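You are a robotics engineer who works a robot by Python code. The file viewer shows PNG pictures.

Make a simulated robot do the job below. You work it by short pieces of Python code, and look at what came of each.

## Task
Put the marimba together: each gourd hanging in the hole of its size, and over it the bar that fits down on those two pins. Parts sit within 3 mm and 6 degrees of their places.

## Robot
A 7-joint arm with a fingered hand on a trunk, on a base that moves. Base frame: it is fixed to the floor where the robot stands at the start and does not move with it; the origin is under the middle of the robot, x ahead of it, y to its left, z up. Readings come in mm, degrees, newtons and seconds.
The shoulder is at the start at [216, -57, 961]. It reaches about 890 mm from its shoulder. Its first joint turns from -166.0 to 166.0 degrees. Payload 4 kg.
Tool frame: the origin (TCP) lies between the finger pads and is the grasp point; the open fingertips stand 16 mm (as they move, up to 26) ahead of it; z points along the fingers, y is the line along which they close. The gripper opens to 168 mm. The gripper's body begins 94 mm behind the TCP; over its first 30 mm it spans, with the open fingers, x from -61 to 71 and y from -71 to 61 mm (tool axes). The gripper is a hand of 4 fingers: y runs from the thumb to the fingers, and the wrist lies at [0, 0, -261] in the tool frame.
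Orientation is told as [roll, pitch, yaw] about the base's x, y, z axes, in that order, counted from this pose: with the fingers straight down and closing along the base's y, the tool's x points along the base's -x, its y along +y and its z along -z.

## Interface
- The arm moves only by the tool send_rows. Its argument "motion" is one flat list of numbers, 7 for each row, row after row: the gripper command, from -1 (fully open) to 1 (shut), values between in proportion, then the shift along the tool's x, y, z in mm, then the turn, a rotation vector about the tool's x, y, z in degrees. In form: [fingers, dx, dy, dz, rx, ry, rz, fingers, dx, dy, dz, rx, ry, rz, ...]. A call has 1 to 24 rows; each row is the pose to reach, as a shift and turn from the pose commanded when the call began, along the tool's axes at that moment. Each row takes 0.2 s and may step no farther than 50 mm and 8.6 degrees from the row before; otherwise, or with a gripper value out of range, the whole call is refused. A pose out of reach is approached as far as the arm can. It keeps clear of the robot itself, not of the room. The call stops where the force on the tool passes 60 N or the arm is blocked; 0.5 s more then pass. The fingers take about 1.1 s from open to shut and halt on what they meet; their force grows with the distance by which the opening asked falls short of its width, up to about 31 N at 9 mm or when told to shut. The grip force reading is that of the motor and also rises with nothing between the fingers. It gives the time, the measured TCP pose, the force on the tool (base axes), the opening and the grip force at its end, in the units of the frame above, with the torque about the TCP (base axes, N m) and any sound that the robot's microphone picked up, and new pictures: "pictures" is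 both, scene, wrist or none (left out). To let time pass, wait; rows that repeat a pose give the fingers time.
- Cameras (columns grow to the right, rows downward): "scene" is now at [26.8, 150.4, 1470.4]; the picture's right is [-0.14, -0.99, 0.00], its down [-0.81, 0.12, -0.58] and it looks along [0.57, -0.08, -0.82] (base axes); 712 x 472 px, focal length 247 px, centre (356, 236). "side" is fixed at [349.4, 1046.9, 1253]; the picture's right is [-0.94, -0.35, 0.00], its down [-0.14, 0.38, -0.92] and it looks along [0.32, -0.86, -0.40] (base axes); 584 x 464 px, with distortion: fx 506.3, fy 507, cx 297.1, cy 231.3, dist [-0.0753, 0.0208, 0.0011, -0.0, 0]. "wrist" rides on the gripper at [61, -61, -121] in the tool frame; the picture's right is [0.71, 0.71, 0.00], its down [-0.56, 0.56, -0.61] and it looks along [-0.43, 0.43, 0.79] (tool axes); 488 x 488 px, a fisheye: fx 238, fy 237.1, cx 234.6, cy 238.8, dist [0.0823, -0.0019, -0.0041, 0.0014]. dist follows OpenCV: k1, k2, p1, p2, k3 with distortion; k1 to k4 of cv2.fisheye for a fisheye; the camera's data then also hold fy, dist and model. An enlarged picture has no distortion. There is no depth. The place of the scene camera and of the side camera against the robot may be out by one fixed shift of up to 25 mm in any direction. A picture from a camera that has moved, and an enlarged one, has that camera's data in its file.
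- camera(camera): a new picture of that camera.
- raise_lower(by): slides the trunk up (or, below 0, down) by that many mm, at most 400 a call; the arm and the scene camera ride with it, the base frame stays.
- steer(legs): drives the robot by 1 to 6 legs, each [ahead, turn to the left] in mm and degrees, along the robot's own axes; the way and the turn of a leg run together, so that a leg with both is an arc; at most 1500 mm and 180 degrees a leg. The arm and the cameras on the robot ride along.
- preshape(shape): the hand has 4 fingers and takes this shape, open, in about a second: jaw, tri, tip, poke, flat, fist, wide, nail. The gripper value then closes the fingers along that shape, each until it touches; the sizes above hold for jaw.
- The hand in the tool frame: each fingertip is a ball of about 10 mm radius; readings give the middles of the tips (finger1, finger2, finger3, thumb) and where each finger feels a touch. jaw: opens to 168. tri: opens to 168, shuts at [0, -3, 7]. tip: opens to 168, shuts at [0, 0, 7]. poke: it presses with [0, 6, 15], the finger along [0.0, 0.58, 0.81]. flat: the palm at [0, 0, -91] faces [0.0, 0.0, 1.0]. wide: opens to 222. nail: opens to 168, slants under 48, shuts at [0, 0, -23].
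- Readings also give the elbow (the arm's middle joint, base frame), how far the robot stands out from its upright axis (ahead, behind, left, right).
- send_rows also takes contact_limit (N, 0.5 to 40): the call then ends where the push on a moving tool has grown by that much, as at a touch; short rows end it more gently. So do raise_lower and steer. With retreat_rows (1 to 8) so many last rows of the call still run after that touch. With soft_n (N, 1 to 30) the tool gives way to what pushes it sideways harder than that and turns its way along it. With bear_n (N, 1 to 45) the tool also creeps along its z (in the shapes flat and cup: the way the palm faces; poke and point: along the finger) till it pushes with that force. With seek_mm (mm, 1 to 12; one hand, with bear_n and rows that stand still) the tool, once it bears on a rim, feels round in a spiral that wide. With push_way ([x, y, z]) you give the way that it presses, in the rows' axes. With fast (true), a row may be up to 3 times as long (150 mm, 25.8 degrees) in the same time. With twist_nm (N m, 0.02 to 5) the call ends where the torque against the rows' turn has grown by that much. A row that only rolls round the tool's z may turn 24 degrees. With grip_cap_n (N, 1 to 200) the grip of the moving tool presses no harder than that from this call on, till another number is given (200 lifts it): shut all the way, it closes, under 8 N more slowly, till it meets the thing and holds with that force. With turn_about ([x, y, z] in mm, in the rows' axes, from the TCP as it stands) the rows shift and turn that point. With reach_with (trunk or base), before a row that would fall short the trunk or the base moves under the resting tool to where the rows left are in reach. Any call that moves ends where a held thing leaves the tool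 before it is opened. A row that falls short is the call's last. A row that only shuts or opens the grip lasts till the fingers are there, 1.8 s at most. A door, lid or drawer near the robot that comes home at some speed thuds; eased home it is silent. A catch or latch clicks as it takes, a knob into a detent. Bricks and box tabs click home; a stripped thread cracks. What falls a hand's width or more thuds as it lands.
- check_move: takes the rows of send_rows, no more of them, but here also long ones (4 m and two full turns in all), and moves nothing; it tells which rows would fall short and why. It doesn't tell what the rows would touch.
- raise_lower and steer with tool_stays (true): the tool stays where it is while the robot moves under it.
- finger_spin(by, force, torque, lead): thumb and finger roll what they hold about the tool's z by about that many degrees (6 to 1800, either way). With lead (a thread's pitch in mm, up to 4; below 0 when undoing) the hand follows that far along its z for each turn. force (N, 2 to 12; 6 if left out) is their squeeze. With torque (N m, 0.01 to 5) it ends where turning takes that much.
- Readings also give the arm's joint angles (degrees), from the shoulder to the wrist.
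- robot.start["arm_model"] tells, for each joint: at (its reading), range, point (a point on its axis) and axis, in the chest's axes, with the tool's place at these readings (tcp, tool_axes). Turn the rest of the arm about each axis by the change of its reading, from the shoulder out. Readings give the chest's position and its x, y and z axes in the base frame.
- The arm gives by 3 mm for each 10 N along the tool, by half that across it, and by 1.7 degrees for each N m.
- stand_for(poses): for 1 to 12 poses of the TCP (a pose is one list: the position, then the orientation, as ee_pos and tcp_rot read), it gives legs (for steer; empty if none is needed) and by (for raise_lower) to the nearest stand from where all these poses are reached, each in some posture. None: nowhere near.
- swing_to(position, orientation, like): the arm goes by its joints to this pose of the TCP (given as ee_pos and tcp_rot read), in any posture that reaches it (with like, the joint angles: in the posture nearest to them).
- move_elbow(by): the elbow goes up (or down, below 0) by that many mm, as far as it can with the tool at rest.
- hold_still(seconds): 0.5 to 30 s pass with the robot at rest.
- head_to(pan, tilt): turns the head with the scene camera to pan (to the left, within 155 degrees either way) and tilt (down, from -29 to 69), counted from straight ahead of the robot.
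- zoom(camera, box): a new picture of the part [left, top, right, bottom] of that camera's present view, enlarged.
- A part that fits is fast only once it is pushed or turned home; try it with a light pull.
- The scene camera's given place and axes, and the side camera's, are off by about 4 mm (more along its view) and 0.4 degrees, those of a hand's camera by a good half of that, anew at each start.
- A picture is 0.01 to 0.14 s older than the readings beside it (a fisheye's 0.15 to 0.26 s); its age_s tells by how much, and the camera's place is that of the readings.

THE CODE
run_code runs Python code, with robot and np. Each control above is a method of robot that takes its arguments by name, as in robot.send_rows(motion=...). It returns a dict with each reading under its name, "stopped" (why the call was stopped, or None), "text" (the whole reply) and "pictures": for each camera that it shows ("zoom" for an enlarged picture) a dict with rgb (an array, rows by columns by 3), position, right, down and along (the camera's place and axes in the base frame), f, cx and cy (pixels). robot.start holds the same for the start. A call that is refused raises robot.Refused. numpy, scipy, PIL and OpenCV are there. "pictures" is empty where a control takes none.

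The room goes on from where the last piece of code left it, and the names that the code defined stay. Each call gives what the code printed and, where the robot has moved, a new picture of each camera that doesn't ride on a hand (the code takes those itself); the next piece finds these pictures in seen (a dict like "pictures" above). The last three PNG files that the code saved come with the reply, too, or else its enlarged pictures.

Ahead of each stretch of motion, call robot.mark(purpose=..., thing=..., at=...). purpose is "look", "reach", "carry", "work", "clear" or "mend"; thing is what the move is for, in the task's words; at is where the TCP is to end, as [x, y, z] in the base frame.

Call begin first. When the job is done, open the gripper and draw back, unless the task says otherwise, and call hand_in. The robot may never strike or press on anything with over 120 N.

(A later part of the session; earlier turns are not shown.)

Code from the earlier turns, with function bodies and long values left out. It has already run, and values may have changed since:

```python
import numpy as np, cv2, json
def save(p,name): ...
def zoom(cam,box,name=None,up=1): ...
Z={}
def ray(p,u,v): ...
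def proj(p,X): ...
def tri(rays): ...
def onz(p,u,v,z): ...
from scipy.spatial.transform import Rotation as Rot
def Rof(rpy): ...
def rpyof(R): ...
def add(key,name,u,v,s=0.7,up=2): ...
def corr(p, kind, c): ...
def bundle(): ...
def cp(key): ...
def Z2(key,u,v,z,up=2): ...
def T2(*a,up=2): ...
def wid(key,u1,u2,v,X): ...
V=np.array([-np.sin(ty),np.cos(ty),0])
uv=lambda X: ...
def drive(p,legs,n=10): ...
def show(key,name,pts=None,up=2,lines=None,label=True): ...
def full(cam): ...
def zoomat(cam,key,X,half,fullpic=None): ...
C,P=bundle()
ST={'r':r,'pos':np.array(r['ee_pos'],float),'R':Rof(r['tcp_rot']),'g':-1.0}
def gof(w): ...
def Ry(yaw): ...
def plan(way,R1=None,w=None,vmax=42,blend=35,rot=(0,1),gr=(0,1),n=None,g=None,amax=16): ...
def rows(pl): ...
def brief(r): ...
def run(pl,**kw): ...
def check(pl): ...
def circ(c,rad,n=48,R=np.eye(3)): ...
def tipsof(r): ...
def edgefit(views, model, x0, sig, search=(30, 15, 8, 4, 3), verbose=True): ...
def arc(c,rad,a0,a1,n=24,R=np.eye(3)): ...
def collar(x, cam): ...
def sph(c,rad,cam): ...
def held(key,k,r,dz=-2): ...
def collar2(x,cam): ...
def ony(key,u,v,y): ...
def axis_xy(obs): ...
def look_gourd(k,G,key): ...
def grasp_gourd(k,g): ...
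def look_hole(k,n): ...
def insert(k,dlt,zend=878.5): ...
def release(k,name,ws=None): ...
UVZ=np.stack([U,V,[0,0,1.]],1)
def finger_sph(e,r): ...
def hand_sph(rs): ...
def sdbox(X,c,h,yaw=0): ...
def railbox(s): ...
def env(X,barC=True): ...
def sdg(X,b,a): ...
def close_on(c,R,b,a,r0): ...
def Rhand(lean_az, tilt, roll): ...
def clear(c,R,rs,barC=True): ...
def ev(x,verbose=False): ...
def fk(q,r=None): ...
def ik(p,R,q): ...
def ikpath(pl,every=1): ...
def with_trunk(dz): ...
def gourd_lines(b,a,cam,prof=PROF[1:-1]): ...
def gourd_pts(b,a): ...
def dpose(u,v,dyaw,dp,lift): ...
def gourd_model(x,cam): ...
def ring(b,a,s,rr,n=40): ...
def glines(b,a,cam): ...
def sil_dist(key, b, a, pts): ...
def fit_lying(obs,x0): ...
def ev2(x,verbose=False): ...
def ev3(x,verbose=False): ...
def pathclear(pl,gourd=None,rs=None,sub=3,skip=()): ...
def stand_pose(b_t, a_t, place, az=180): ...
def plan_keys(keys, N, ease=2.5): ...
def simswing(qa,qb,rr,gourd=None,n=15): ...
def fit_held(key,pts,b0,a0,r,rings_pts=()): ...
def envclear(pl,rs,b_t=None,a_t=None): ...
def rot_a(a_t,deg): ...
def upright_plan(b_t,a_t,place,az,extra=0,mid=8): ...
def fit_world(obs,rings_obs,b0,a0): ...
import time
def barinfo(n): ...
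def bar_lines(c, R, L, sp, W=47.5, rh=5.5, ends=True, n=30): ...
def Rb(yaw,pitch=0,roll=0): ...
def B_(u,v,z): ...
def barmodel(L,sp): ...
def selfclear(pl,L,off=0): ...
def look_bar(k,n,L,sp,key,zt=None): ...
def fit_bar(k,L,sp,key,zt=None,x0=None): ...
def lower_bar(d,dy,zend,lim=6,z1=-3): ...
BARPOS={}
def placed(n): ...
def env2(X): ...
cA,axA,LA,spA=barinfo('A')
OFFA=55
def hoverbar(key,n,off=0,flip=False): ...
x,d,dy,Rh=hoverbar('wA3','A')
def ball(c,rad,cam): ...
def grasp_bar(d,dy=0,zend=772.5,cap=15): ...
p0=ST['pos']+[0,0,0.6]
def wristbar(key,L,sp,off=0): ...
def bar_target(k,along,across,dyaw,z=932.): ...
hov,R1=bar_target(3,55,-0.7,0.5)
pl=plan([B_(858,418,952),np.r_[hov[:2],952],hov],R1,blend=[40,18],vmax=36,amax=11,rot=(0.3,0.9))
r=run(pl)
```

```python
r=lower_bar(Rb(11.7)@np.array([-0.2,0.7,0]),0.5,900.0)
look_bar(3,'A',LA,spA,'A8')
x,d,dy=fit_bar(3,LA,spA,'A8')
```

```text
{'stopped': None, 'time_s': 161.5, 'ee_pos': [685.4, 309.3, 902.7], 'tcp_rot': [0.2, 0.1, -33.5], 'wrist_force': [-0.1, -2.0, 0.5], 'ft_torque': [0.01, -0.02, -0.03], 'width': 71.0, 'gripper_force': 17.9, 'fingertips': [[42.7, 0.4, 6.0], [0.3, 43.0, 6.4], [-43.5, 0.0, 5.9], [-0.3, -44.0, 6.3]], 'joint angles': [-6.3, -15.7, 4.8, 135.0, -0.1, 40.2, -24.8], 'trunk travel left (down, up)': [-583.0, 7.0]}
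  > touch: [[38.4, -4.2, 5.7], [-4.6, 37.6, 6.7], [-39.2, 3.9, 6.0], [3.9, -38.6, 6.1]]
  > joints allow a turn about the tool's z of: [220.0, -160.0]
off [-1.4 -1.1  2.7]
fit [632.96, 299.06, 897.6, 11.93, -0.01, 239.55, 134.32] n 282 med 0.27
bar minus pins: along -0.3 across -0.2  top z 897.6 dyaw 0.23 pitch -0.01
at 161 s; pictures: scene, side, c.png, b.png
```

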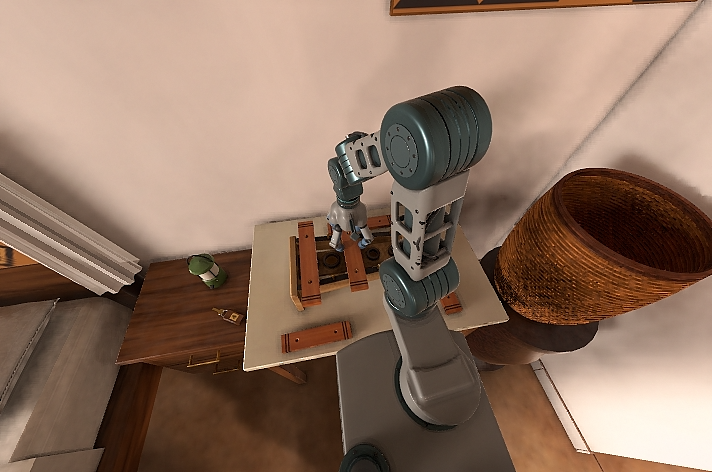

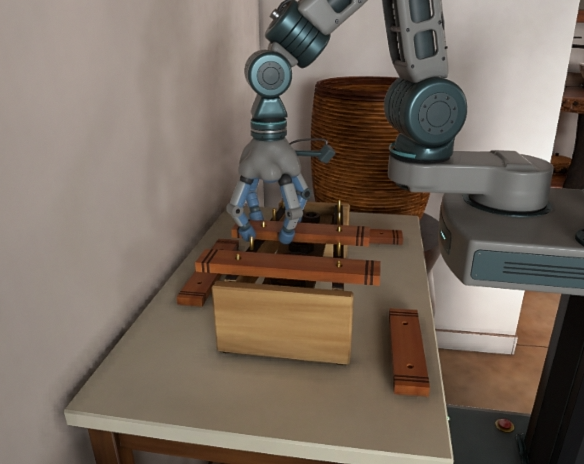

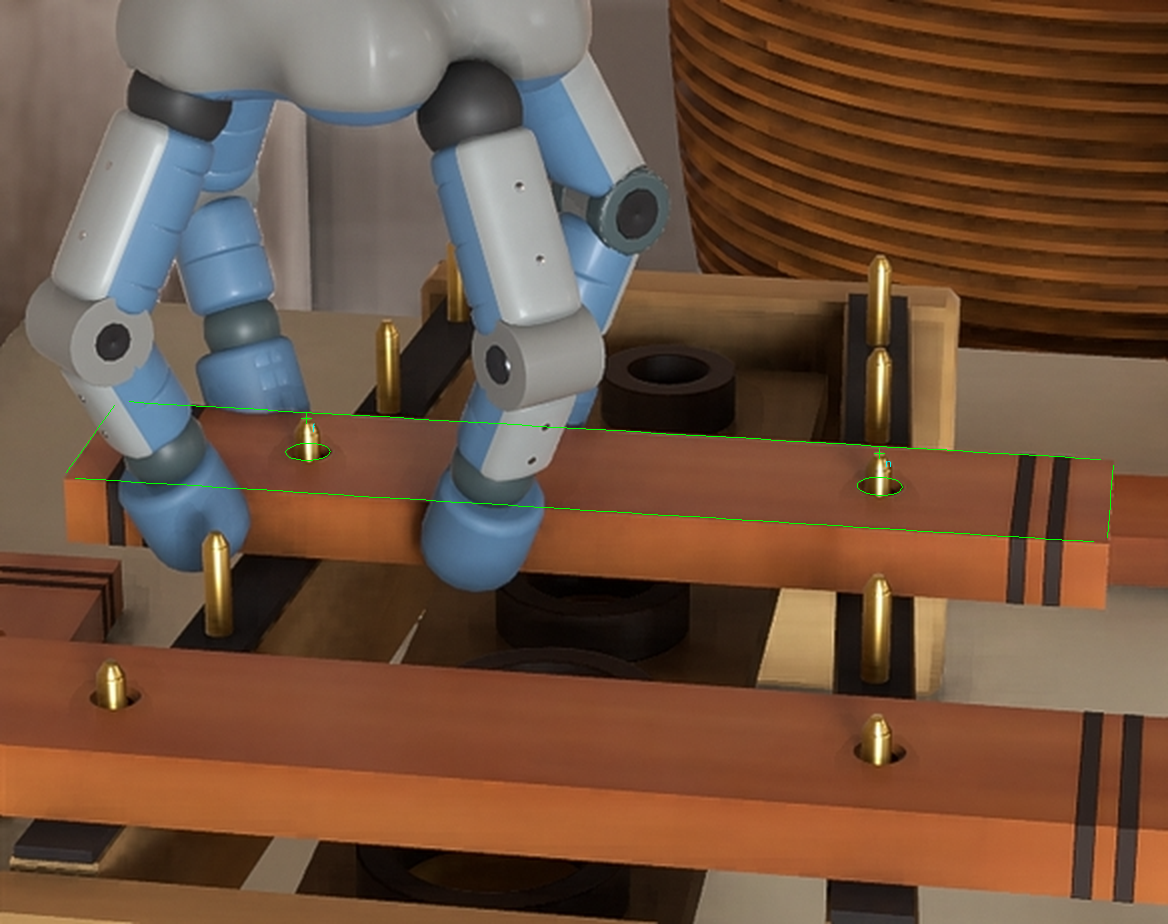

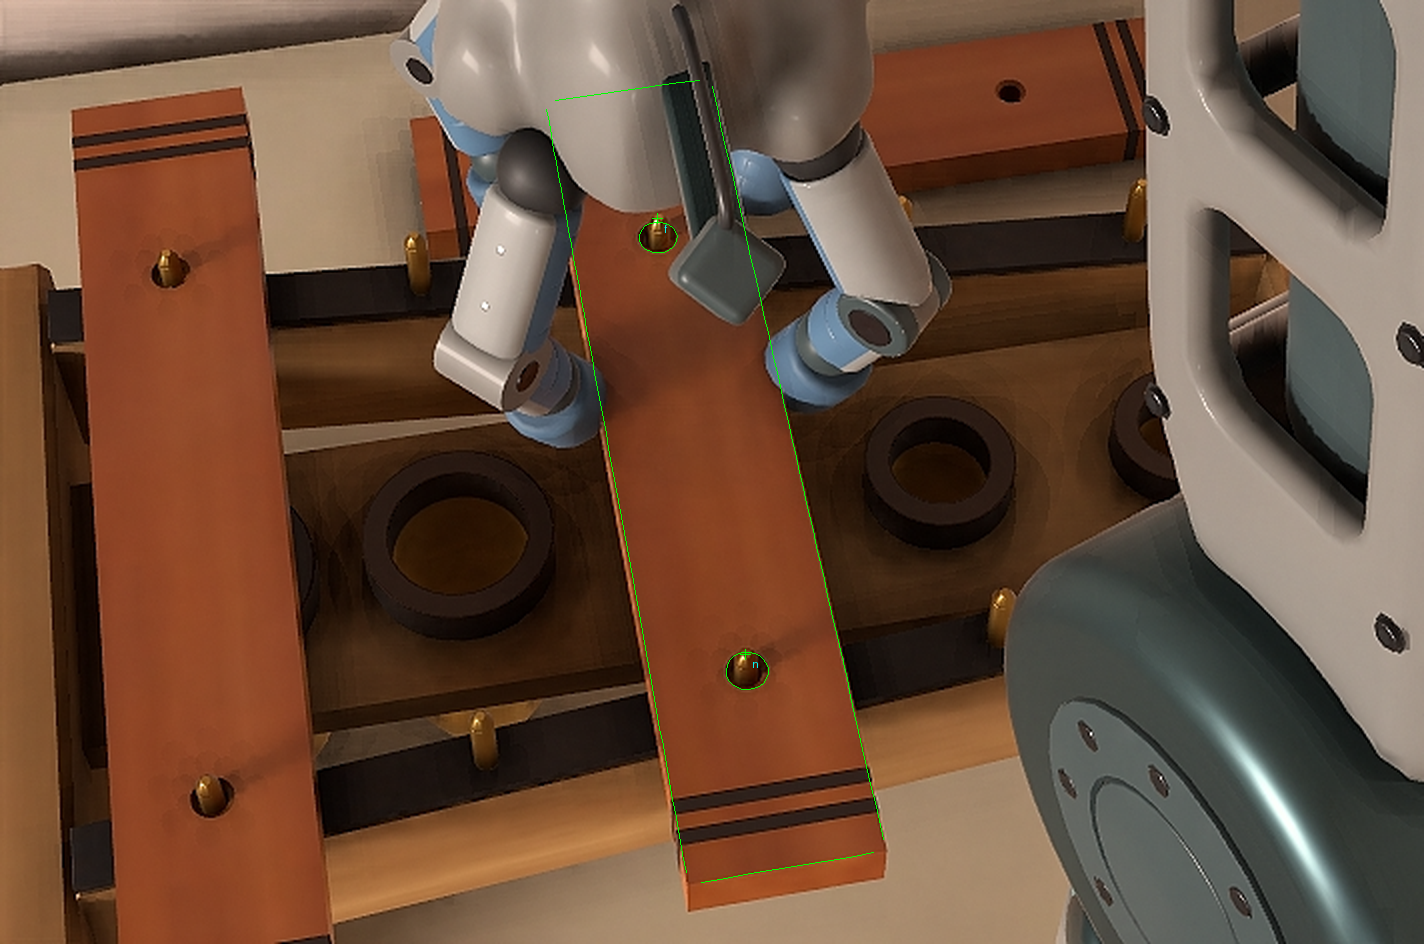

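```python
placed('A')
robot.mark(purpose='clear',thing='middle bar',at=(ST['pos']+[0,0,45]).tolist())
p0=ST['pos']+[0,0,1.8]
r=run([(p0,ST['R'],gof(76)),(p0,ST['R'],gof(85))])
cC,axC,LC,spC=barinfo('C'); print(cC,axC,spC,uv(cC))
hov=np.r_[cC[:2]+[0,-1.5],814]
pl=plan([np.r_[p0[:2],950],B_(890,98,950),B_(888,100,845),hov],Ry(axC-45),w=88,blend=[20,50,20],gr=(0.2,0.8),rot=(0.13,0.8),vmax=40,amax=14)
check(pl); pathclear(pl)
for i in range(len(pl)):
    Pp,s=hand_sph([53]*4); X=(pl[i][0]+Pp@pl[i][1].T)@UVZ; print(np.round(uv(pl[i][0])),round(rpyof(pl[i][1])[2]),{k:round(float((v-s).min())) for k,v in env2(X).items() if (v-s).min()<20})
Pp,s=hand_sph([53]*4); X=(np.r_[hov[:2],777]+Pp@pl[-1][1].T)@UVZ; print({k:round(float((v-s).min())) for k,v in env2(X).items() if (v-s).min()<30})
```

```text
{'stopped': None, 'time_s': 162.7, 'ee_pos': [685.3, 308.3, 901.4], 'tcp_rot': [0.1, 0.1, -33.5], 'wrist_force': [-0.6, 0.2, 0.3], 'ft_torque': [0.03, -0.01, -0.02], 'width': 85.7, 'gripper_force': 0.0, 'fingertips': [[51.6, 0.0, 6.7], [0.2, 52.3, 6.4], [-52.6, -0.3, 6.7], [0.2, -51.8, 6.9]], 'joint angles': [-6.3, -15.7, 4.7, 134.8, -0.1, 40.5, -24.8], 'trunk travel left (down, up)': [-583.0, 7.0]}
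  > joints allow a turn about the tool's z of: [220.0, -160.0]
off [-1.5 -2.1 -0.4]
[838.2 273.8 773.9] -77.9975536987219 145.62929172196996 [875.4 105.2 773.9]
20 rows every row is in reach
fingertips at the last pose, as now bent (base frame): [[866.0, 315.0, 807.0], [881.0, 243.0, 807.0], [808.0, 227.0, 807.0], [794.0, 300.0, 807.0]]
{'table': (39.3, 19), 'wall': (7.6, 12), 'railf': (10.2, 0), 'shelf': (28.7, 0), 'pins': (17.2, 0), 'barC': (26.5, 19), 'barA': (4.4, 0)}
[734. 171. 906.] -33 {'railf': 12, 'pins': 18, 'barA': 5}
[734. 171. 917.] -33 {'pins': 20, 'barA': 9}
[734. 170. 935.] -35 {}
[745. 166. 949.] -40 {}
[763. 157. 950.] -46 {}
[780. 149. 950.] -53 {}
[798. 141. 950.] -60 {}
[816. 133. 950.] -68 {}
[834. 124. 950.] -76 {}
[851. 116. 950.] -84 {}
[869. 108. 945.] -92 {}
[882. 102. 933.] -99 {'wall': 10}
[888.  99. 914.] -106 {'wall': 8}
[889.  99. 895.] -113 {'wall': 11}
[889.  99. 875.] -118 {'wall': 16}
[888. 100. 856.] -123 {'barA': 20}
[884. 101. 837.] -123 {'barA': 16}
[879. 103. 824.] -123 {'barA': 13}
[876. 103. 817.] -123 {'barA': 14}
[875. 104. 814.] -123 {'barA': 15}
{'table': 2, 'barC': 5, 'barA': 28}
at 163 s; pictures: scene, side
```

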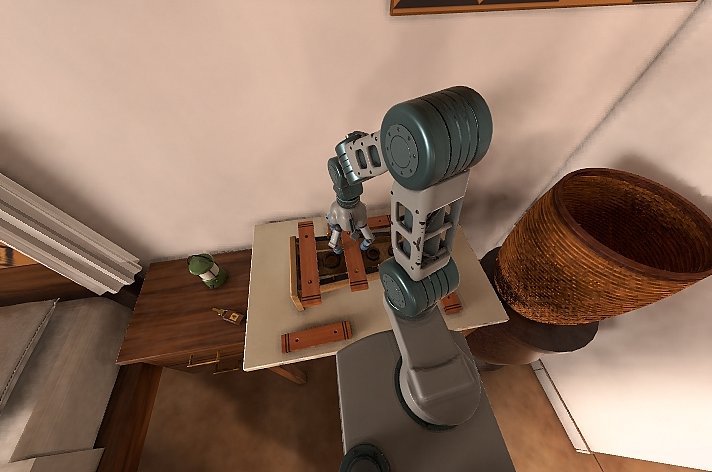

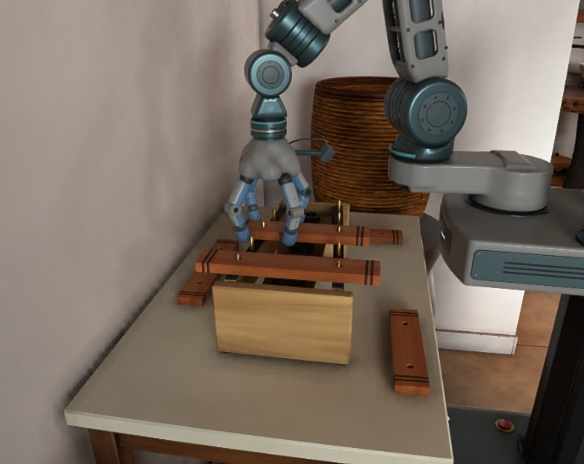

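```python
pl=plan([np.r_[p0[:2],950],B_(878,92,950),hov],Ry(axC-45),w=88,blend=[20,45],gr=(0.2,0.8),rot=(0.1,0.72),vmax=40,amax=11)
print(len(pl)); pathclear(pl)
def minclear(pl,rr=53,i0=3):
    w={}
    for i in range(i0,len(pl)):
        Pp,s=hand_sph([rr]*4); X=(pl[i][0]+Pp@pl[i][1].T)@UVZ
        for k,v in env2(X).items(): w[k]=min(w.get(k,999),round(float((v-s).min()),1))
    print({k:v for k,v in w.items() if v<30}); return min(w.values())
if minclear(pl)>11:
    robot.mark(purpose='reach',thing='second longest bar',at=[float(cC[0]),float(cC[1]),777.])
    r=run(pl)
    x,d,dy,Rh=hoverbar('wC3','C')
    zoomat('side','dC2',np.array(tipsof(r)),45); show('dC2','c.png',lines=bar_lines(cC,Rb(axC),LC,spC))
```

```text
21
{'table': (39.3, 20), 'wall': (23.8, 12), 'railf': (9.9, 0), 'shelf': (28.3, 0), 'pins': (17.2, 0), 'barC': (26.5, 20), 'barA': (4.4, 0)}
{'wall': 24.0, 'barC': 26.3, 'barA': 7.0}
at 163 s; pictures: none, as the robot has not moved
```

```python
pl=plan([np.r_[p0[:2],950],B_(882,84,950),B_(880,90,850),hov],Ry(axC-45),w=88,blend=[20,45,18],gr=(0.2,0.8),rot=(0.1,0.72),vmax=40,amax=11)
for i in range(len(pl)):
    Pp,s=hand_sph([53]*4); X=(pl[i][0]+Pp@pl[i][1].T)@UVZ; print(i,np.round(uv(pl[i][0])),round(rpyof(pl[i][1])[2]),{k:round(float((v-s).min())) for k,v in env2(X).items() if (v-s).min()<22})
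```

```text
0 [734. 171. 905.] -33 {'railf': 12, 'pins': 17, 'barA': 5}
1 [734. 171. 914.] -33 {'railf': 19, 'pins': 19, 'barA': 7}
2 [734. 171. 928.] -37 {'barA': 16}
3 [739. 168. 945.] -43 {}
4 [755. 159. 950.] -50 {}
5 [772. 149. 950.] -57 {}
6 [788. 139. 950.] -65 {}
7 [805. 129. 950.] -73 {}
8 [822. 119. 950.] -81 {}
9 [839. 109. 950.] -89 {}
10 [856.  99. 949.] -97 {}
11 [871.  91. 940.] -105 {}
12 [879.  87. 923.] -112 {'wall': 20}
13 [881.  87. 904.] -118 {}
14 [881.  88. 885.] -122 {}
15 [880.  89. 865.] -123 {'barA': 16}
16 [879.  92. 846.] -123 {'barA': 11}
17 [878.  97. 832.] -123 {'barA': 9}
18 [876. 101. 822.] -123 {'barA': 11}
19 [875. 103. 816.] -123 {'barA': 14}
20 [875. 104. 814.] -123 {'barA': 15}
at 163 s; pictures: none, as the robot has not moved
```

```python
pl=plan([np.r_[p0[:2],950],B_(881,92,950),B_(885,99,832),hov+[0,0,-4]],Ry(axC-45),w=88,blend=[20,45,12],gr=(0.2,0.8),rot=(0.1,0.7),vmax=40,amax=11)
if minclear(pl)>11.5:
    robot.mark(purpose='reach',thing='second longest bar',at=[float(cC[0]),float(cC[1]),777.])
    r=run(pl)
    x,d,dy,Rh=hoverbar('wC3','C')
    zoomat('side','dC2',np.array(tipsof(r)),45); show('dC2','c.png',lines=bar_lines(cC,Rb(axC),LC,spC))
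```

```text
{'wall': 21.2, 'barC': 22.6, 'barA': 14.7}
{'stopped': None, 'time_s': 167.6, 'ee_pos': [837.5, 271.2, 810.9], 'tcp_rot': [-0.1, -0.1, -123.1], 'wrist_force': [0.7, -0.1, -0.2], 'ft_torque': [-0.02, -0.04, 0.01], 'width': 87.1, 'gripper_force': 0.0, 'fingertips': [[53.9, 0.0, 6.8], [0.6, 52.4, 6.5], [-52.6, -0.3, 6.7], [-1.0, -52.6, 6.4]], 'joint angles': [-10.5, 6.6, 39.5, 103.6, 0.0, 37.1, 46.7], 'trunk travel left (down, up)': [-583.0, 7.0]}
  > joints allow a turn about the tool's z of: [130.0, -230.0]
off [-0.7 -1.1  0.9]
bar minus hand: along -3.0 across -2.3 up -35.9 dyaw 0.22 pitch -0.23 W 48.1 top z 775.0
at 168 s; pictures: scene, side, a.png, b.png, c.png
```

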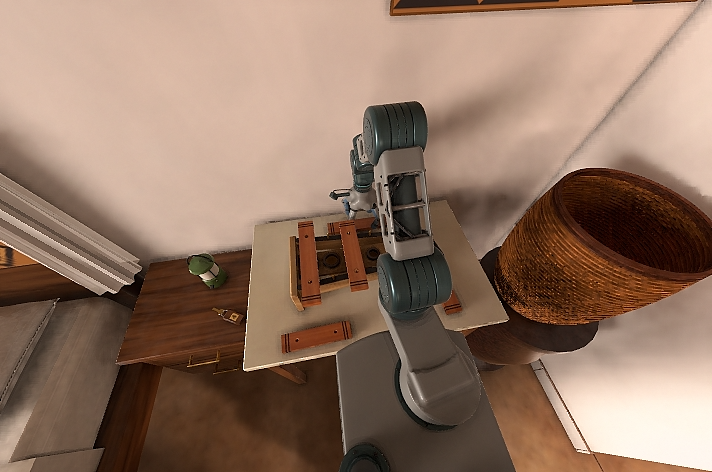

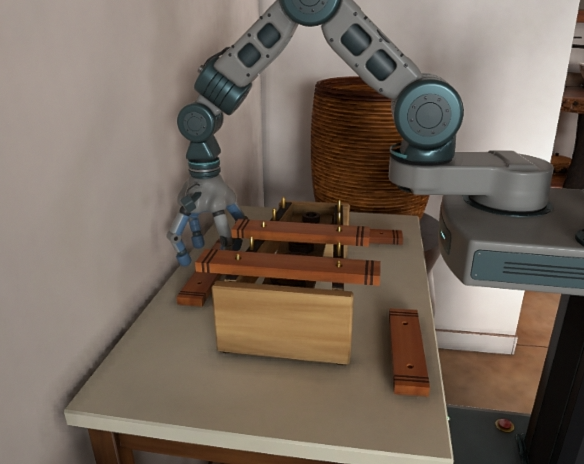

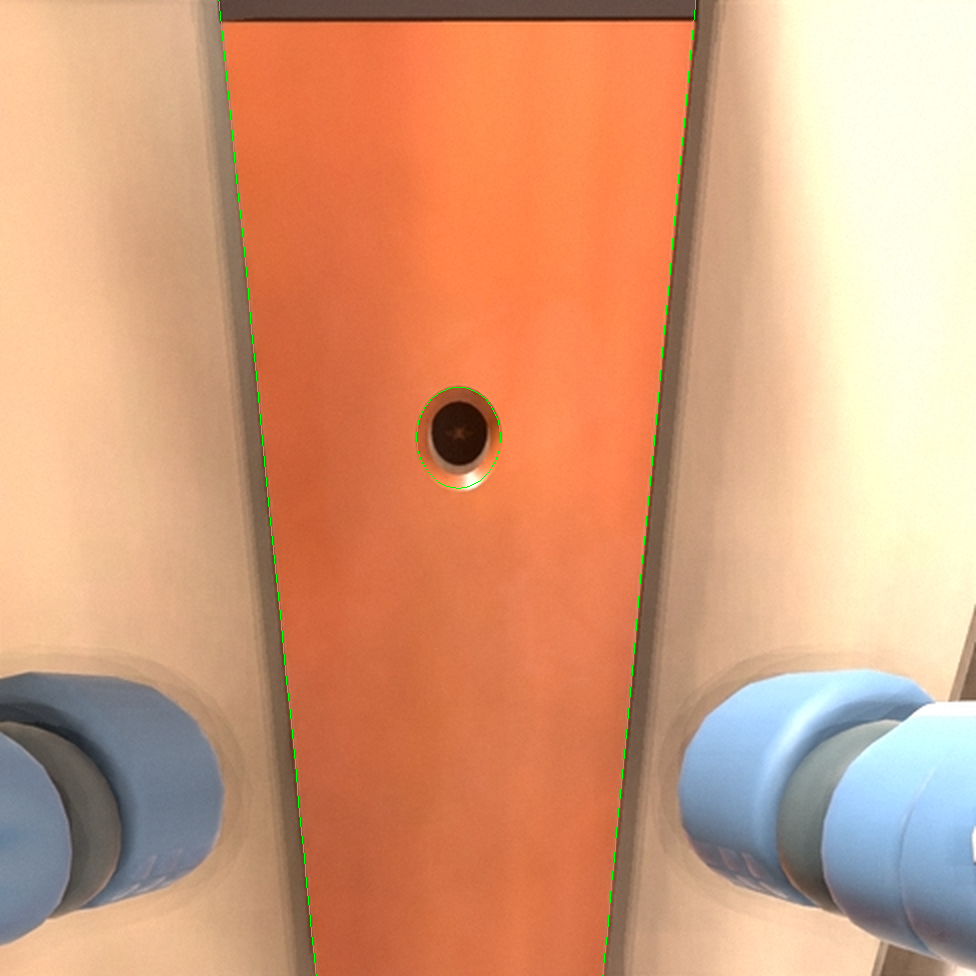

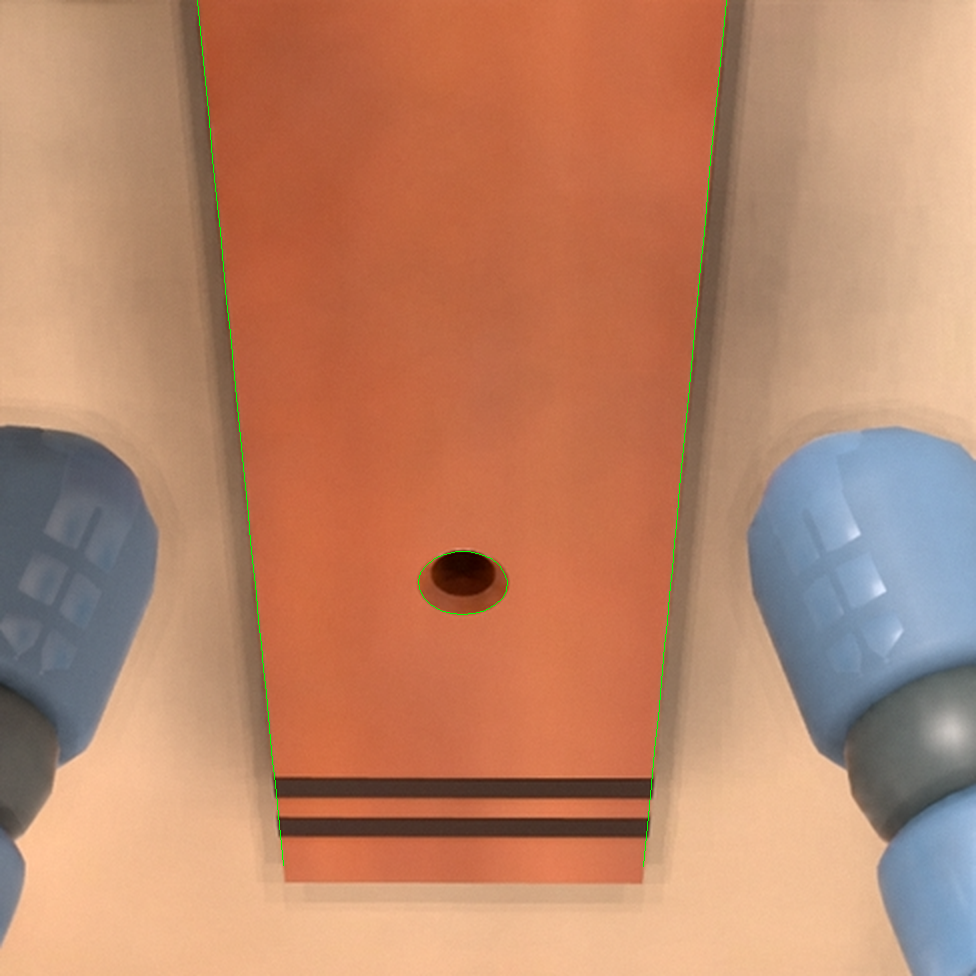

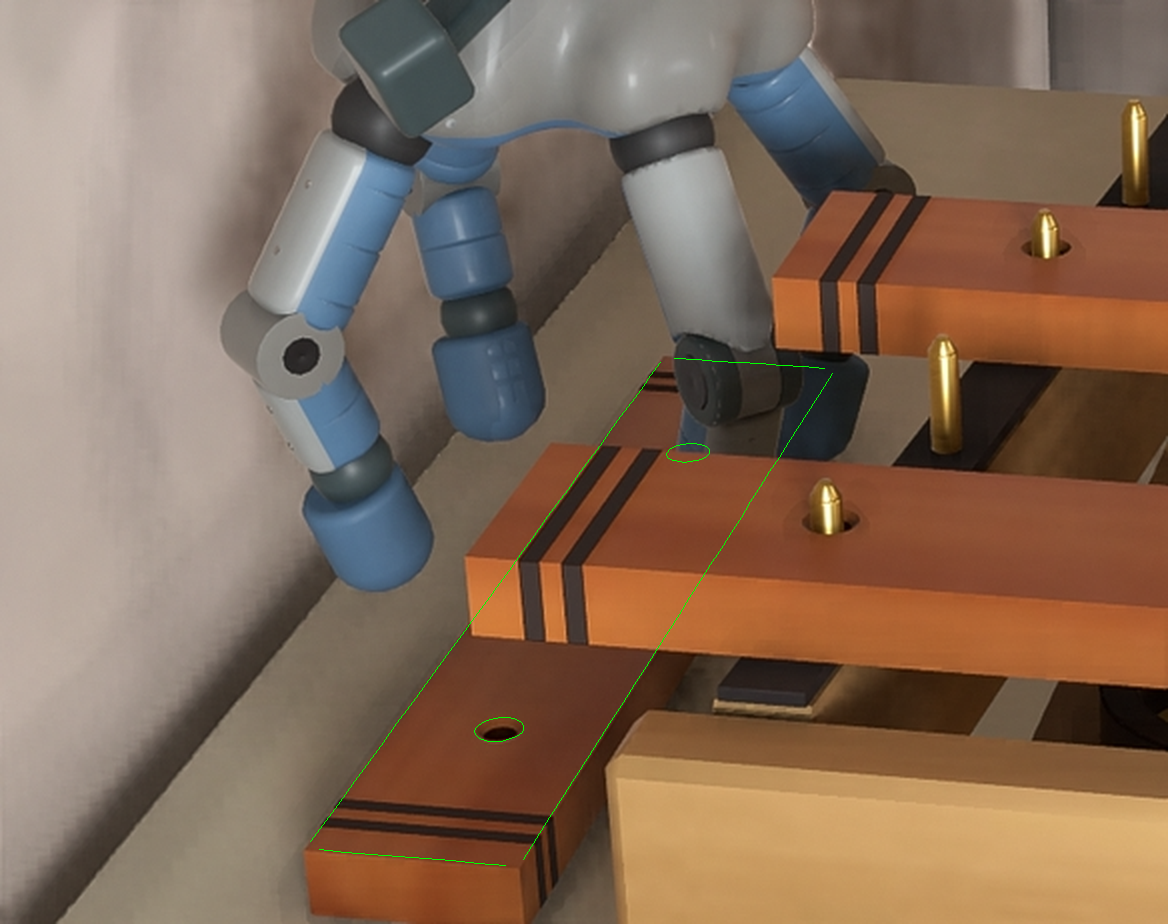

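```python
def take_bar(d,dy,cap=16):
    r=grasp_bar(d,dy,zend=775.0)
    if r['ee_pos'][2]>780: print('stopped high'); return r,False
    p0=ST['pos'].copy(); p0[2]=max(r['ee_pos'][2]+0.6,777.5) if r['stopped'] else 777.0
    r=run([(p0,ST['R'],gof(78)),(p0,ST['R'],1.0),(p0,ST['R'],1.0)],grip_cap_n=cap)
    return r,(r['gripper_force']>12 and 64<r['width']<74)
r,ok=take_bar(Rh@[0,0,0],0.1); print(ok)
xw=wristbar('wC5',LC,spC,0)
def pathbar(pl,L,off=0,rs=43.5):
    w={}
    for i,(p,R,g) in enumerate(pl):
        ax=R@np.array([-1,1,0])/2**.5; ac=np.cross([0,0,1],ax)
        pts=np.array([p+(s-off)*ax+t*ac+[0,0,dz] for s in np.linspace(-L/2,L/2,53) for t in np.linspace(-24,24,9) for dz in (-3,-19.5)])
        Pp,s=hand_sph([rs]*4); X=(p+Pp@R.T)@UVZ
        print(i,np.round(uv(p)),round(rpyof(R)[2]),'bar',{k:round(float(v.min())) for k,v in env2(pts@UVZ).items() if v.min()<30},'hand',{k:round(float((v-s).min())) for k,v in env2(X).items() if (v-s).min()<22})
BC=BARPOS.pop('C')
hov,R1=bar_target(2,0.8,-2.0,0.3)
pl=plan([B_(882,100,840),B_(880,102,955),np.r_[hov[:2],955],hov],R1,blend=[20,40,18],vmax=36,amax=11,rot=(0.33,0.92))
check(pl); pathbar(pl,LC)
```

```text
{'stopped': "stopped in row 8: the force on the tool changed by as much as was asked; the commanded pose now lies on the row's line, as far along as the tool got", 'time_s': 169.9, 'ee_pos': [837.4, 272.2, 777.1], 'tcp_rot': [0.0, -0.1, -123.1], 'wrist_force': [-0.4, 0.5, 1.4], 'ft_torque': [0.0, 0.0, -0.01], 'width': 87.7, 'gripper_force': 0.0, 'fingertips': [[53.9, 0.0, 6.8], [0.6, 52.4, 6.5], [-52.6, -0.3, 6.7], [-1.0, -52.6, 6.4]], 'joint angles': [-10.5, 6.6, 44.9, 102.2, 0.0, 33.0, 46.8], 'trunk travel left (down, up)': [-583.0, 7.0]}
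  > touch: [[57.3, 1.5, 16.6], -, [-56.9, 1.2, 16.5], -]
  > joints allow a turn about the tool's z of: [130.0, -230.0]
  > stopped in row 8: the force on the tool changed by as much as was asked; the commanded pose now lies on the row's line, as far along as the tool got
off [-0.8 -0.1  2.1]
{'stopped': None, 'time_s': 171.3, 'ee_pos': [837.4, 272.2, 777.6], 'tcp_rot': [0.0, 0.0, -123.1], 'wrist_force': [-0.5, -0.1, -0.4], 'ft_torque': [-0.02, -0.02, -0.01], 'width': 71.0, 'gripper_force': 16.2, 'fingertips': [[43.3, 0.3, 6.6], [0.4, 42.9, 6.0], [-43.1, -0.1, 5.8], [-0.2, -43.5, 5.4]], 'joint angles': [-10.5, 6.6, 44.8, 102.2, 0.0, 33.0, 46.8], 'trunk travel left (down, up)': [-583.0, 7.0]}
  > mean force: [-0.11, -0.26, -0.05]
  > touch: [[37.6, -5.4, 5.6], [-4.5, 39.4, 5.7], [-37.6, 4.4, 5.7], [5.1, -38.8, 6.3]]
  > joints allow a turn about the tool's z of: [130.0, -230.0]
off [ 0.   0.  -0.1]
True
bar in hand: along -5.0 across -1.9 up(at hand) 0.7  dyaw 0.79 pitch -0.13 roll -0.01
22 rows every row is in reach
fingertips at the last pose, as now bent (base frame): [[585.0, 384.0, 927.0], [644.0, 397.0, 927.0], [657.0, 337.0, 927.0], [596.0, 324.0, 927.0]]
0 [875. 104. 782.] -123 bar {'table': 4} hand {'table': 7}
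1 [876. 103. 793.] -123 bar {'table': 16} hand {'table': 18}
2 [878. 102. 811.] -123 bar {} hand {}
3 [881. 101. 834.] -123 bar {} hand {'barA': 15}
4 [882. 100. 856.] -123 bar {} hand {'barA': 16}
5 [881. 101. 879.] -123 bar {} hand {}
6 [881. 101. 902.] -123 bar {} hand {}
7 [880. 102. 925.] -120 bar {} hand {}
8 [872. 107. 945.] -114 bar {} hand {}
9 [855. 119. 954.] -108 bar {} hand {}
10 [836. 131. 955.] -100 bar {} hand {}
11 [817. 144. 955.] -93 bar {'pins': 29} hand {}
12 [798. 156. 955.] -84 bar {'pins': 29} hand {}
13 [778. 169. 955.] -76 bar {'pins': 29} hand {}
14 [759. 182. 955.] -68 bar {'pins': 29} hand {}
15 [740. 194. 955.] -60 bar {'pins': 30} hand {}
16 [721. 207. 955.] -52 bar {'pins': 29} hand {}
17 [702. 219. 955.] -46 bar {'pins': 29} hand {}
18 [686. 230. 954.] -40 bar {'pins': 28} hand {}
19 [680. 234. 943.] -34 bar {'pins': 18, 'barA': 29} hand {}
20 [680. 234. 935.] -33 bar {'pins': 9, 'barE': 26, 'barA': 23} hand {'barA': 21}
21 [680. 234. 932.] -33 bar {'pins': 6, 'barE': 24, 'barA': 21} hand {'barE': 19, 'barA': 18}
at 171 s; pictures: scene, side, a.png, b.png
```

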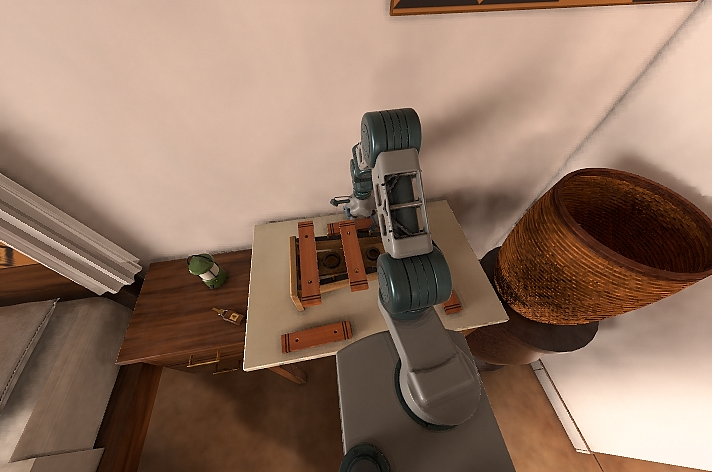

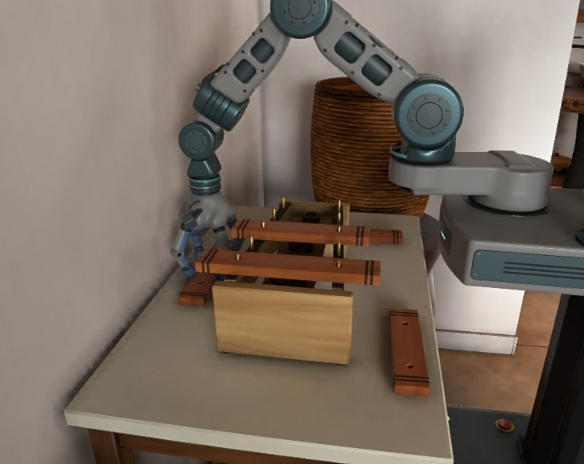

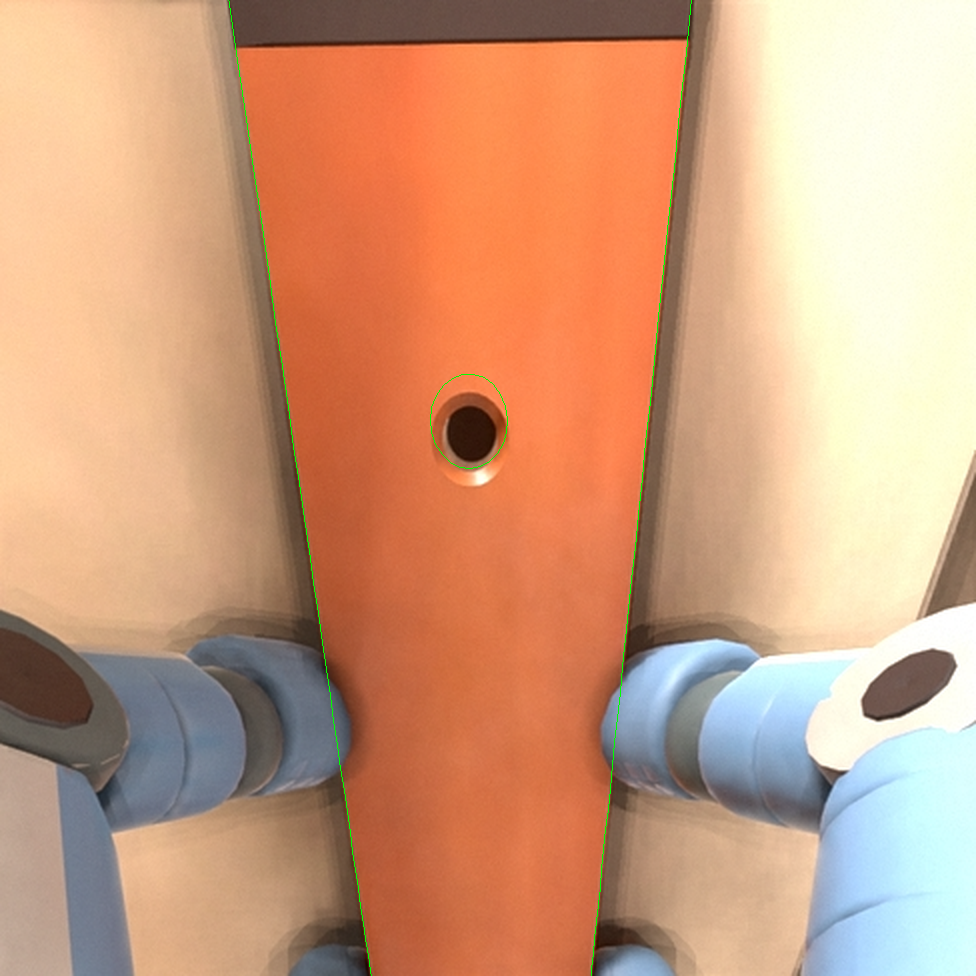

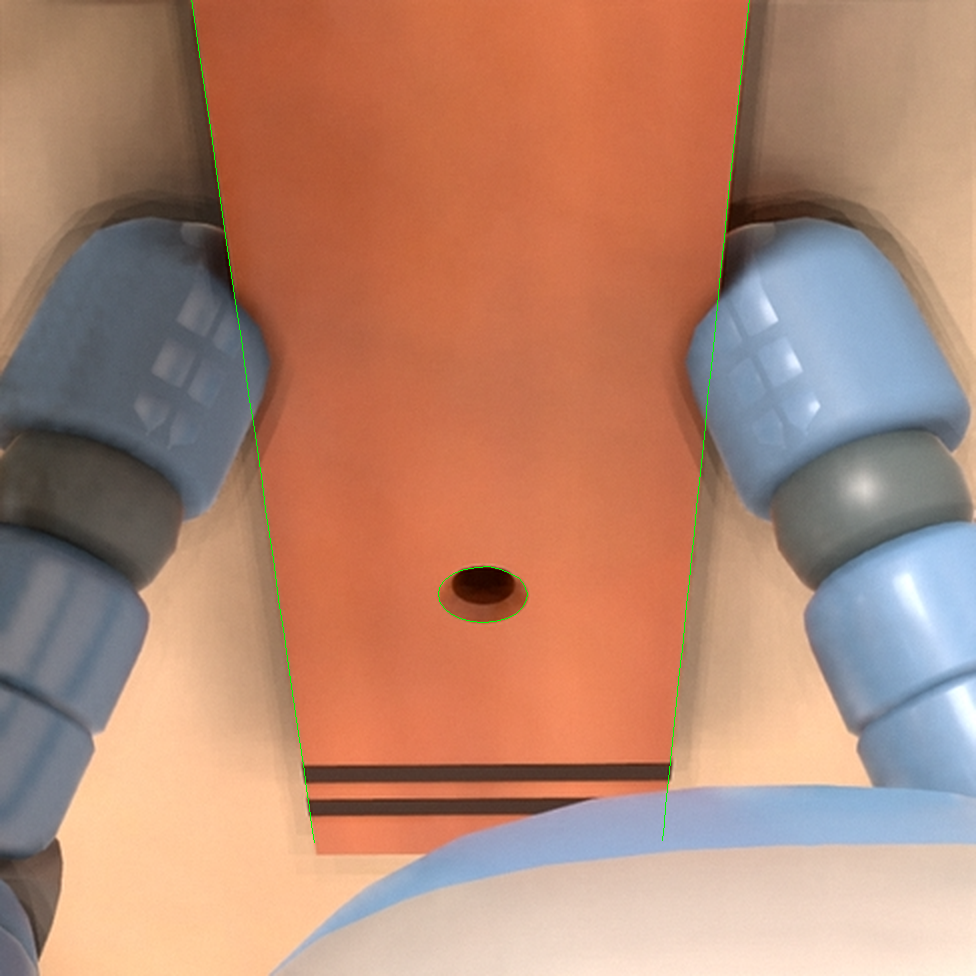

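```python
hov,R1=bar_target(2,1.2,-1.7,0.55)
pl=plan([B_(882,100,840),B_(880,102,955),np.r_[hov[:2],955],hov],R1,blend=[20,40,18],vmax=36,amax=11,rot=(0.33,0.9))
robot.mark(purpose='carry',thing='second longest bar',at=[float(hov[0]),float(hov[1]),914.])
r=run(pl)
xw=wristbar('wC7',LC,spC,0)
look_bar(2,'C',LC,spC,'C7')
x,d,dy=fit_bar(2,LC,spC,'C7')
```

```text
{'stopped': None, 'time_s': 176.4, 'ee_pos': [620.2, 362.6, 933.1], 'tcp_rot': [-0.2, 0.1, -33.9], 'wrist_force': [0.1, -0.2, -1.3], 'ft_torque': [-0.01, -0.01, 0.0], 'width': 70.8, 'gripper_force': 15.5, 'fingertips': [[42.6, -0.3, 5.9], [0.4, 42.9, 6.0], [-43.1, -0.1, 5.8], [-0.2, -43.5, 5.4]], 'joint angles': [-16.0, -18.3, -5.6, 138.8, -0.1, 47.0, -12.0], 'trunk travel left (down, up)': [-583.0, 7.0]}
  > touch: [[37.9, -5.4, 6.6], [-4.4, 38.5, 6.7], [-38.3, 4.9, 6.3], [5.4, -40.0, 6.2]]
  > joints allow a turn about the tool's z of: [210.0, -170.0]
off [-1.1  0.1  1.1]
bar in hand: along -5.0 across -1.9 up(at hand) 0.6  dyaw 0.75 pitch 0.28 roll -0.01
fit [618.5, 362.71, 928.18, 11.73, 0.25, 258.93, 144.7] n 284 med 0.38
bar minus pins: along -1.5 across -0.9  top z 928.2 dyaw -0.03 pitch 0.25
at 176 s; pictures: scene, side, a.png, c.png, b.png
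```

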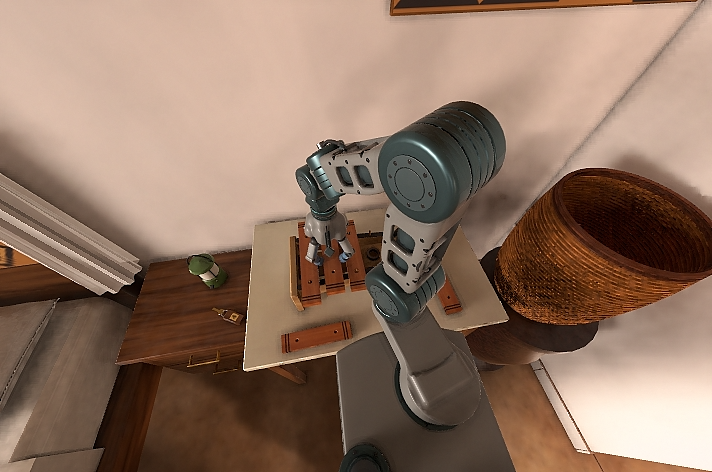

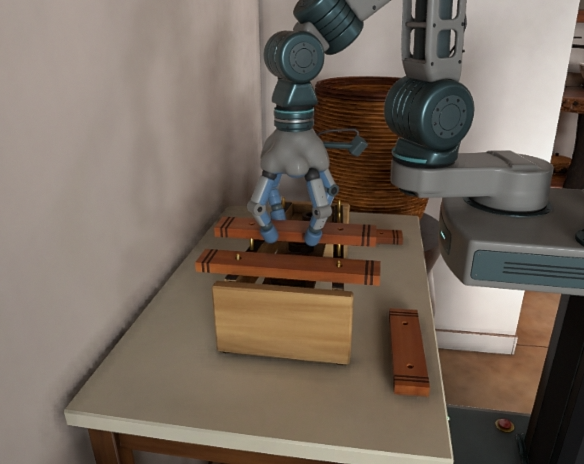

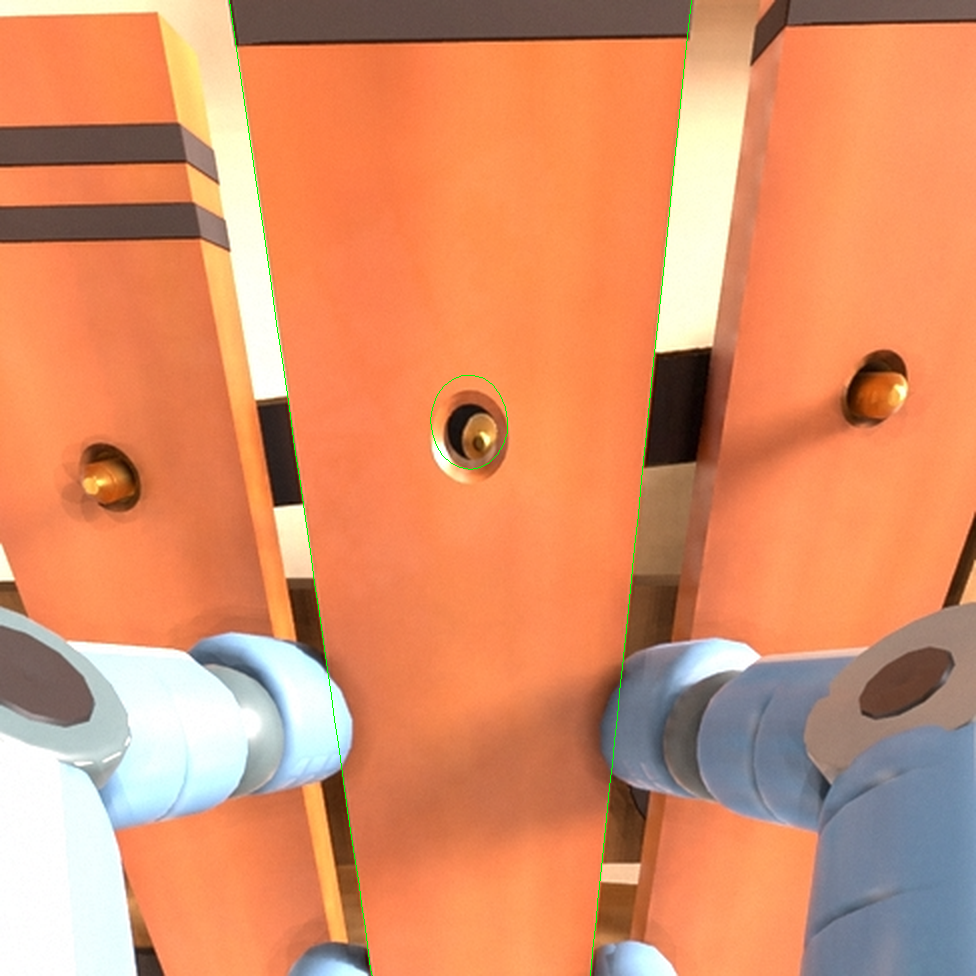

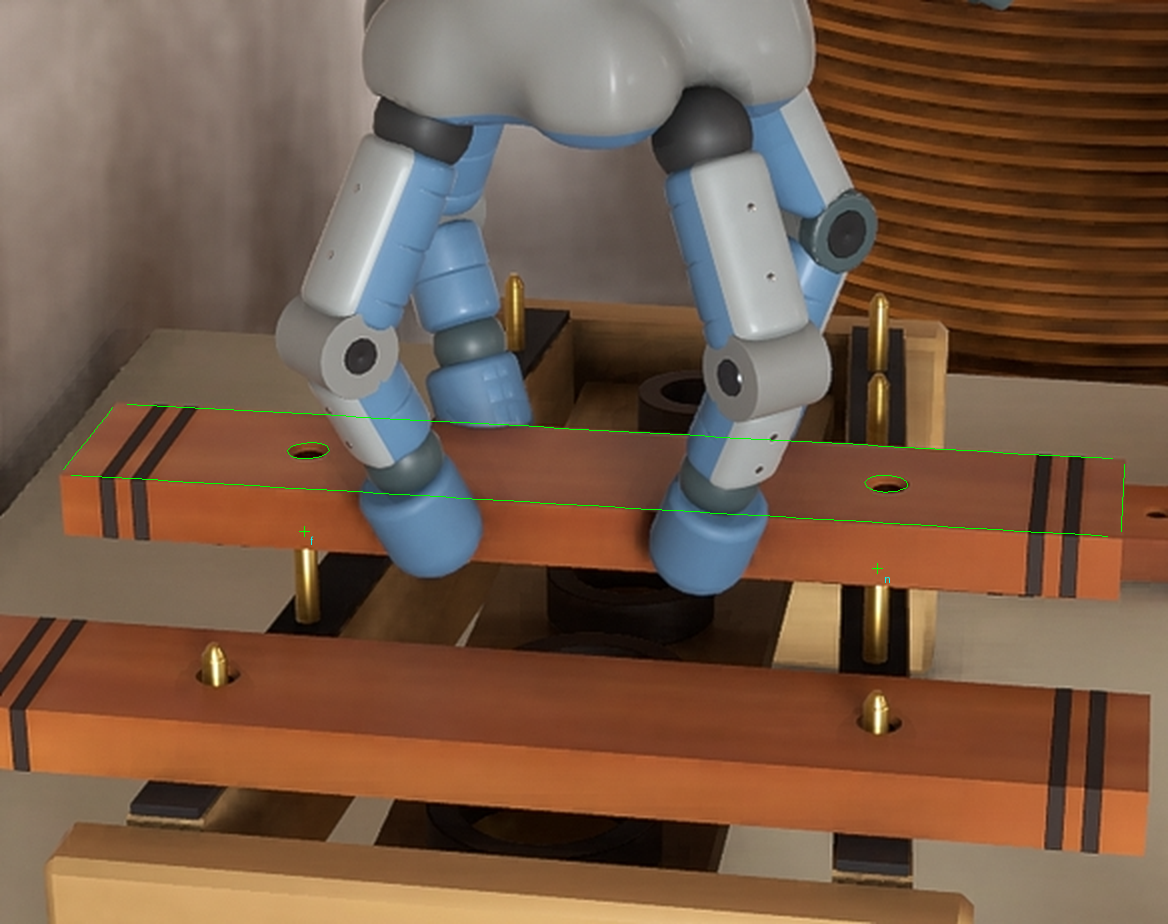

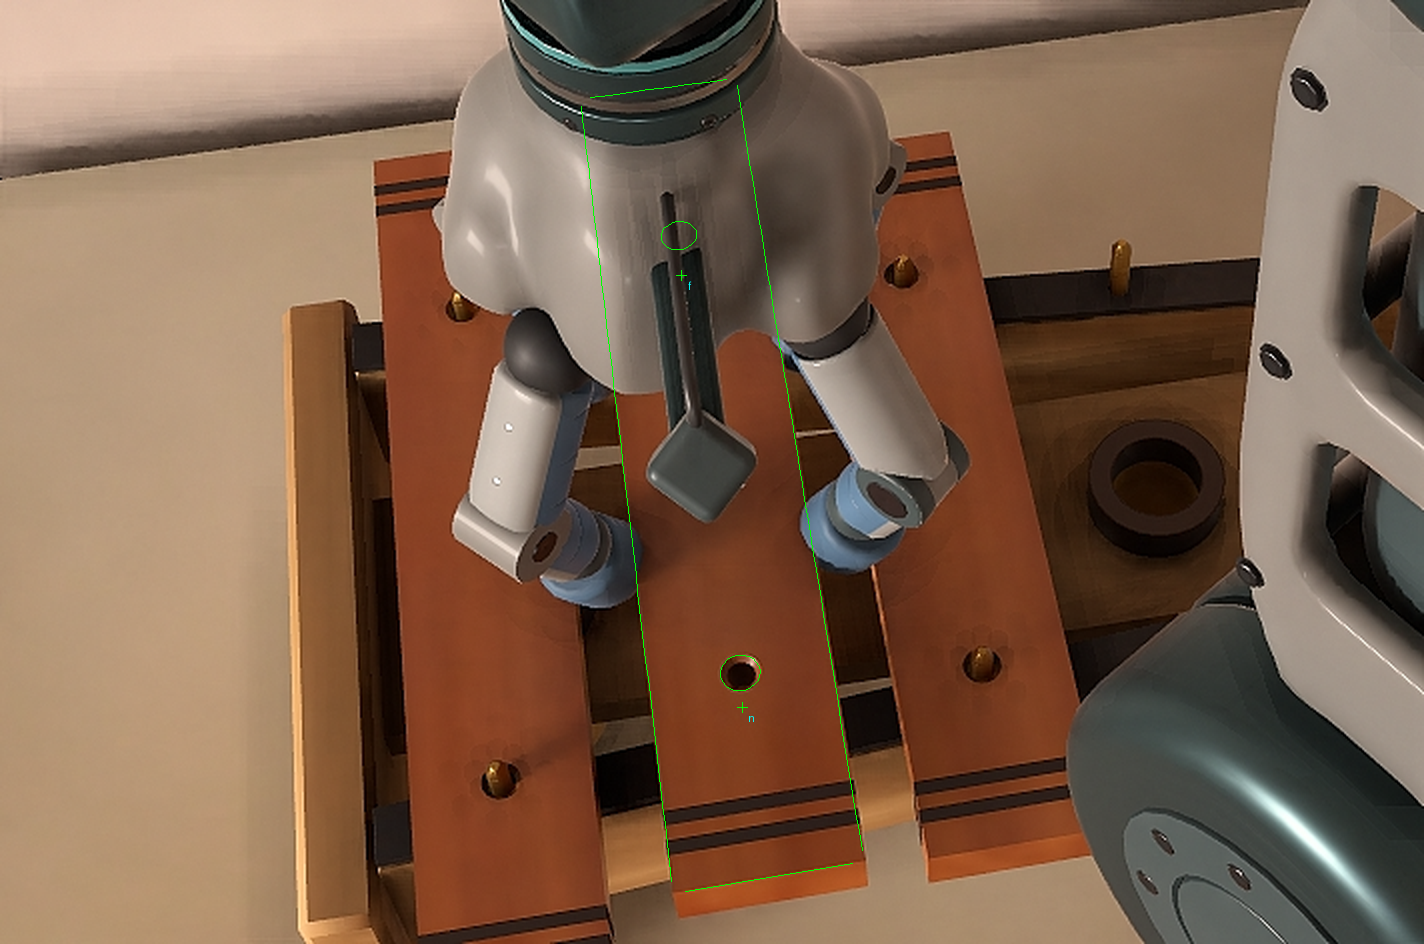

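```python
r=lower_bar(Rb(11.7)@np.array([1.5,1.1,0]),0.0,913.0,lim=4)
xw=wristbar('wC8',LC,spC,0)
look_bar(2,'C',LC,spC,'C8')
x,d,dy=fit_bar(2,LC,spC,'C8')
```

```text
{'stopped': None, 'time_s': 178.1, 'ee_pos': [623.1, 363.4, 914.6], 'tcp_rot': [-0.2, 0.1, -33.4], 'wrist_force': [-0.5, 0.5, -0.2], 'ft_torque': [-0.02, 0.01, -0.04], 'width': 70.8, 'gripper_force': 16.5, 'fingertips': [[42.6, -0.3, 5.9], [0.4, 42.9, 6.0], [-43.1, -0.1, 5.8], [-0.2, -43.5, 5.4]], 'joint angles': [-15.9, -18.3, -2.1, 139.7, -0.1, 42.6, -12.5], 'trunk travel left (down, up)': [-583.0, 7.0]}
  > touch: [[37.9, -4.4, 6.4], [-5.3, 39.2, 5.4], [-37.4, 4.9, 5.7], [5.2, -38.8, 6.1]]
  > joints allow a turn about the tool's z of: [210.0, -170.0]
off [ 0.6 -0.4  1.6]
bar in hand: along -5.3 across -2.0 up(at hand) 0.6  dyaw 0.70 pitch 0.24 roll -0.02
fit [620.14, 364.31, 910.07, 12.47, 0.1, 258.63, 144.55] n 273 med 0.28
bar minus pins: along 0.4 across 0.3  top z 910.1 dyaw 0.71 pitch 0.10
at 178 s; pictures: scene, side, a.png, c.png, b.png
```

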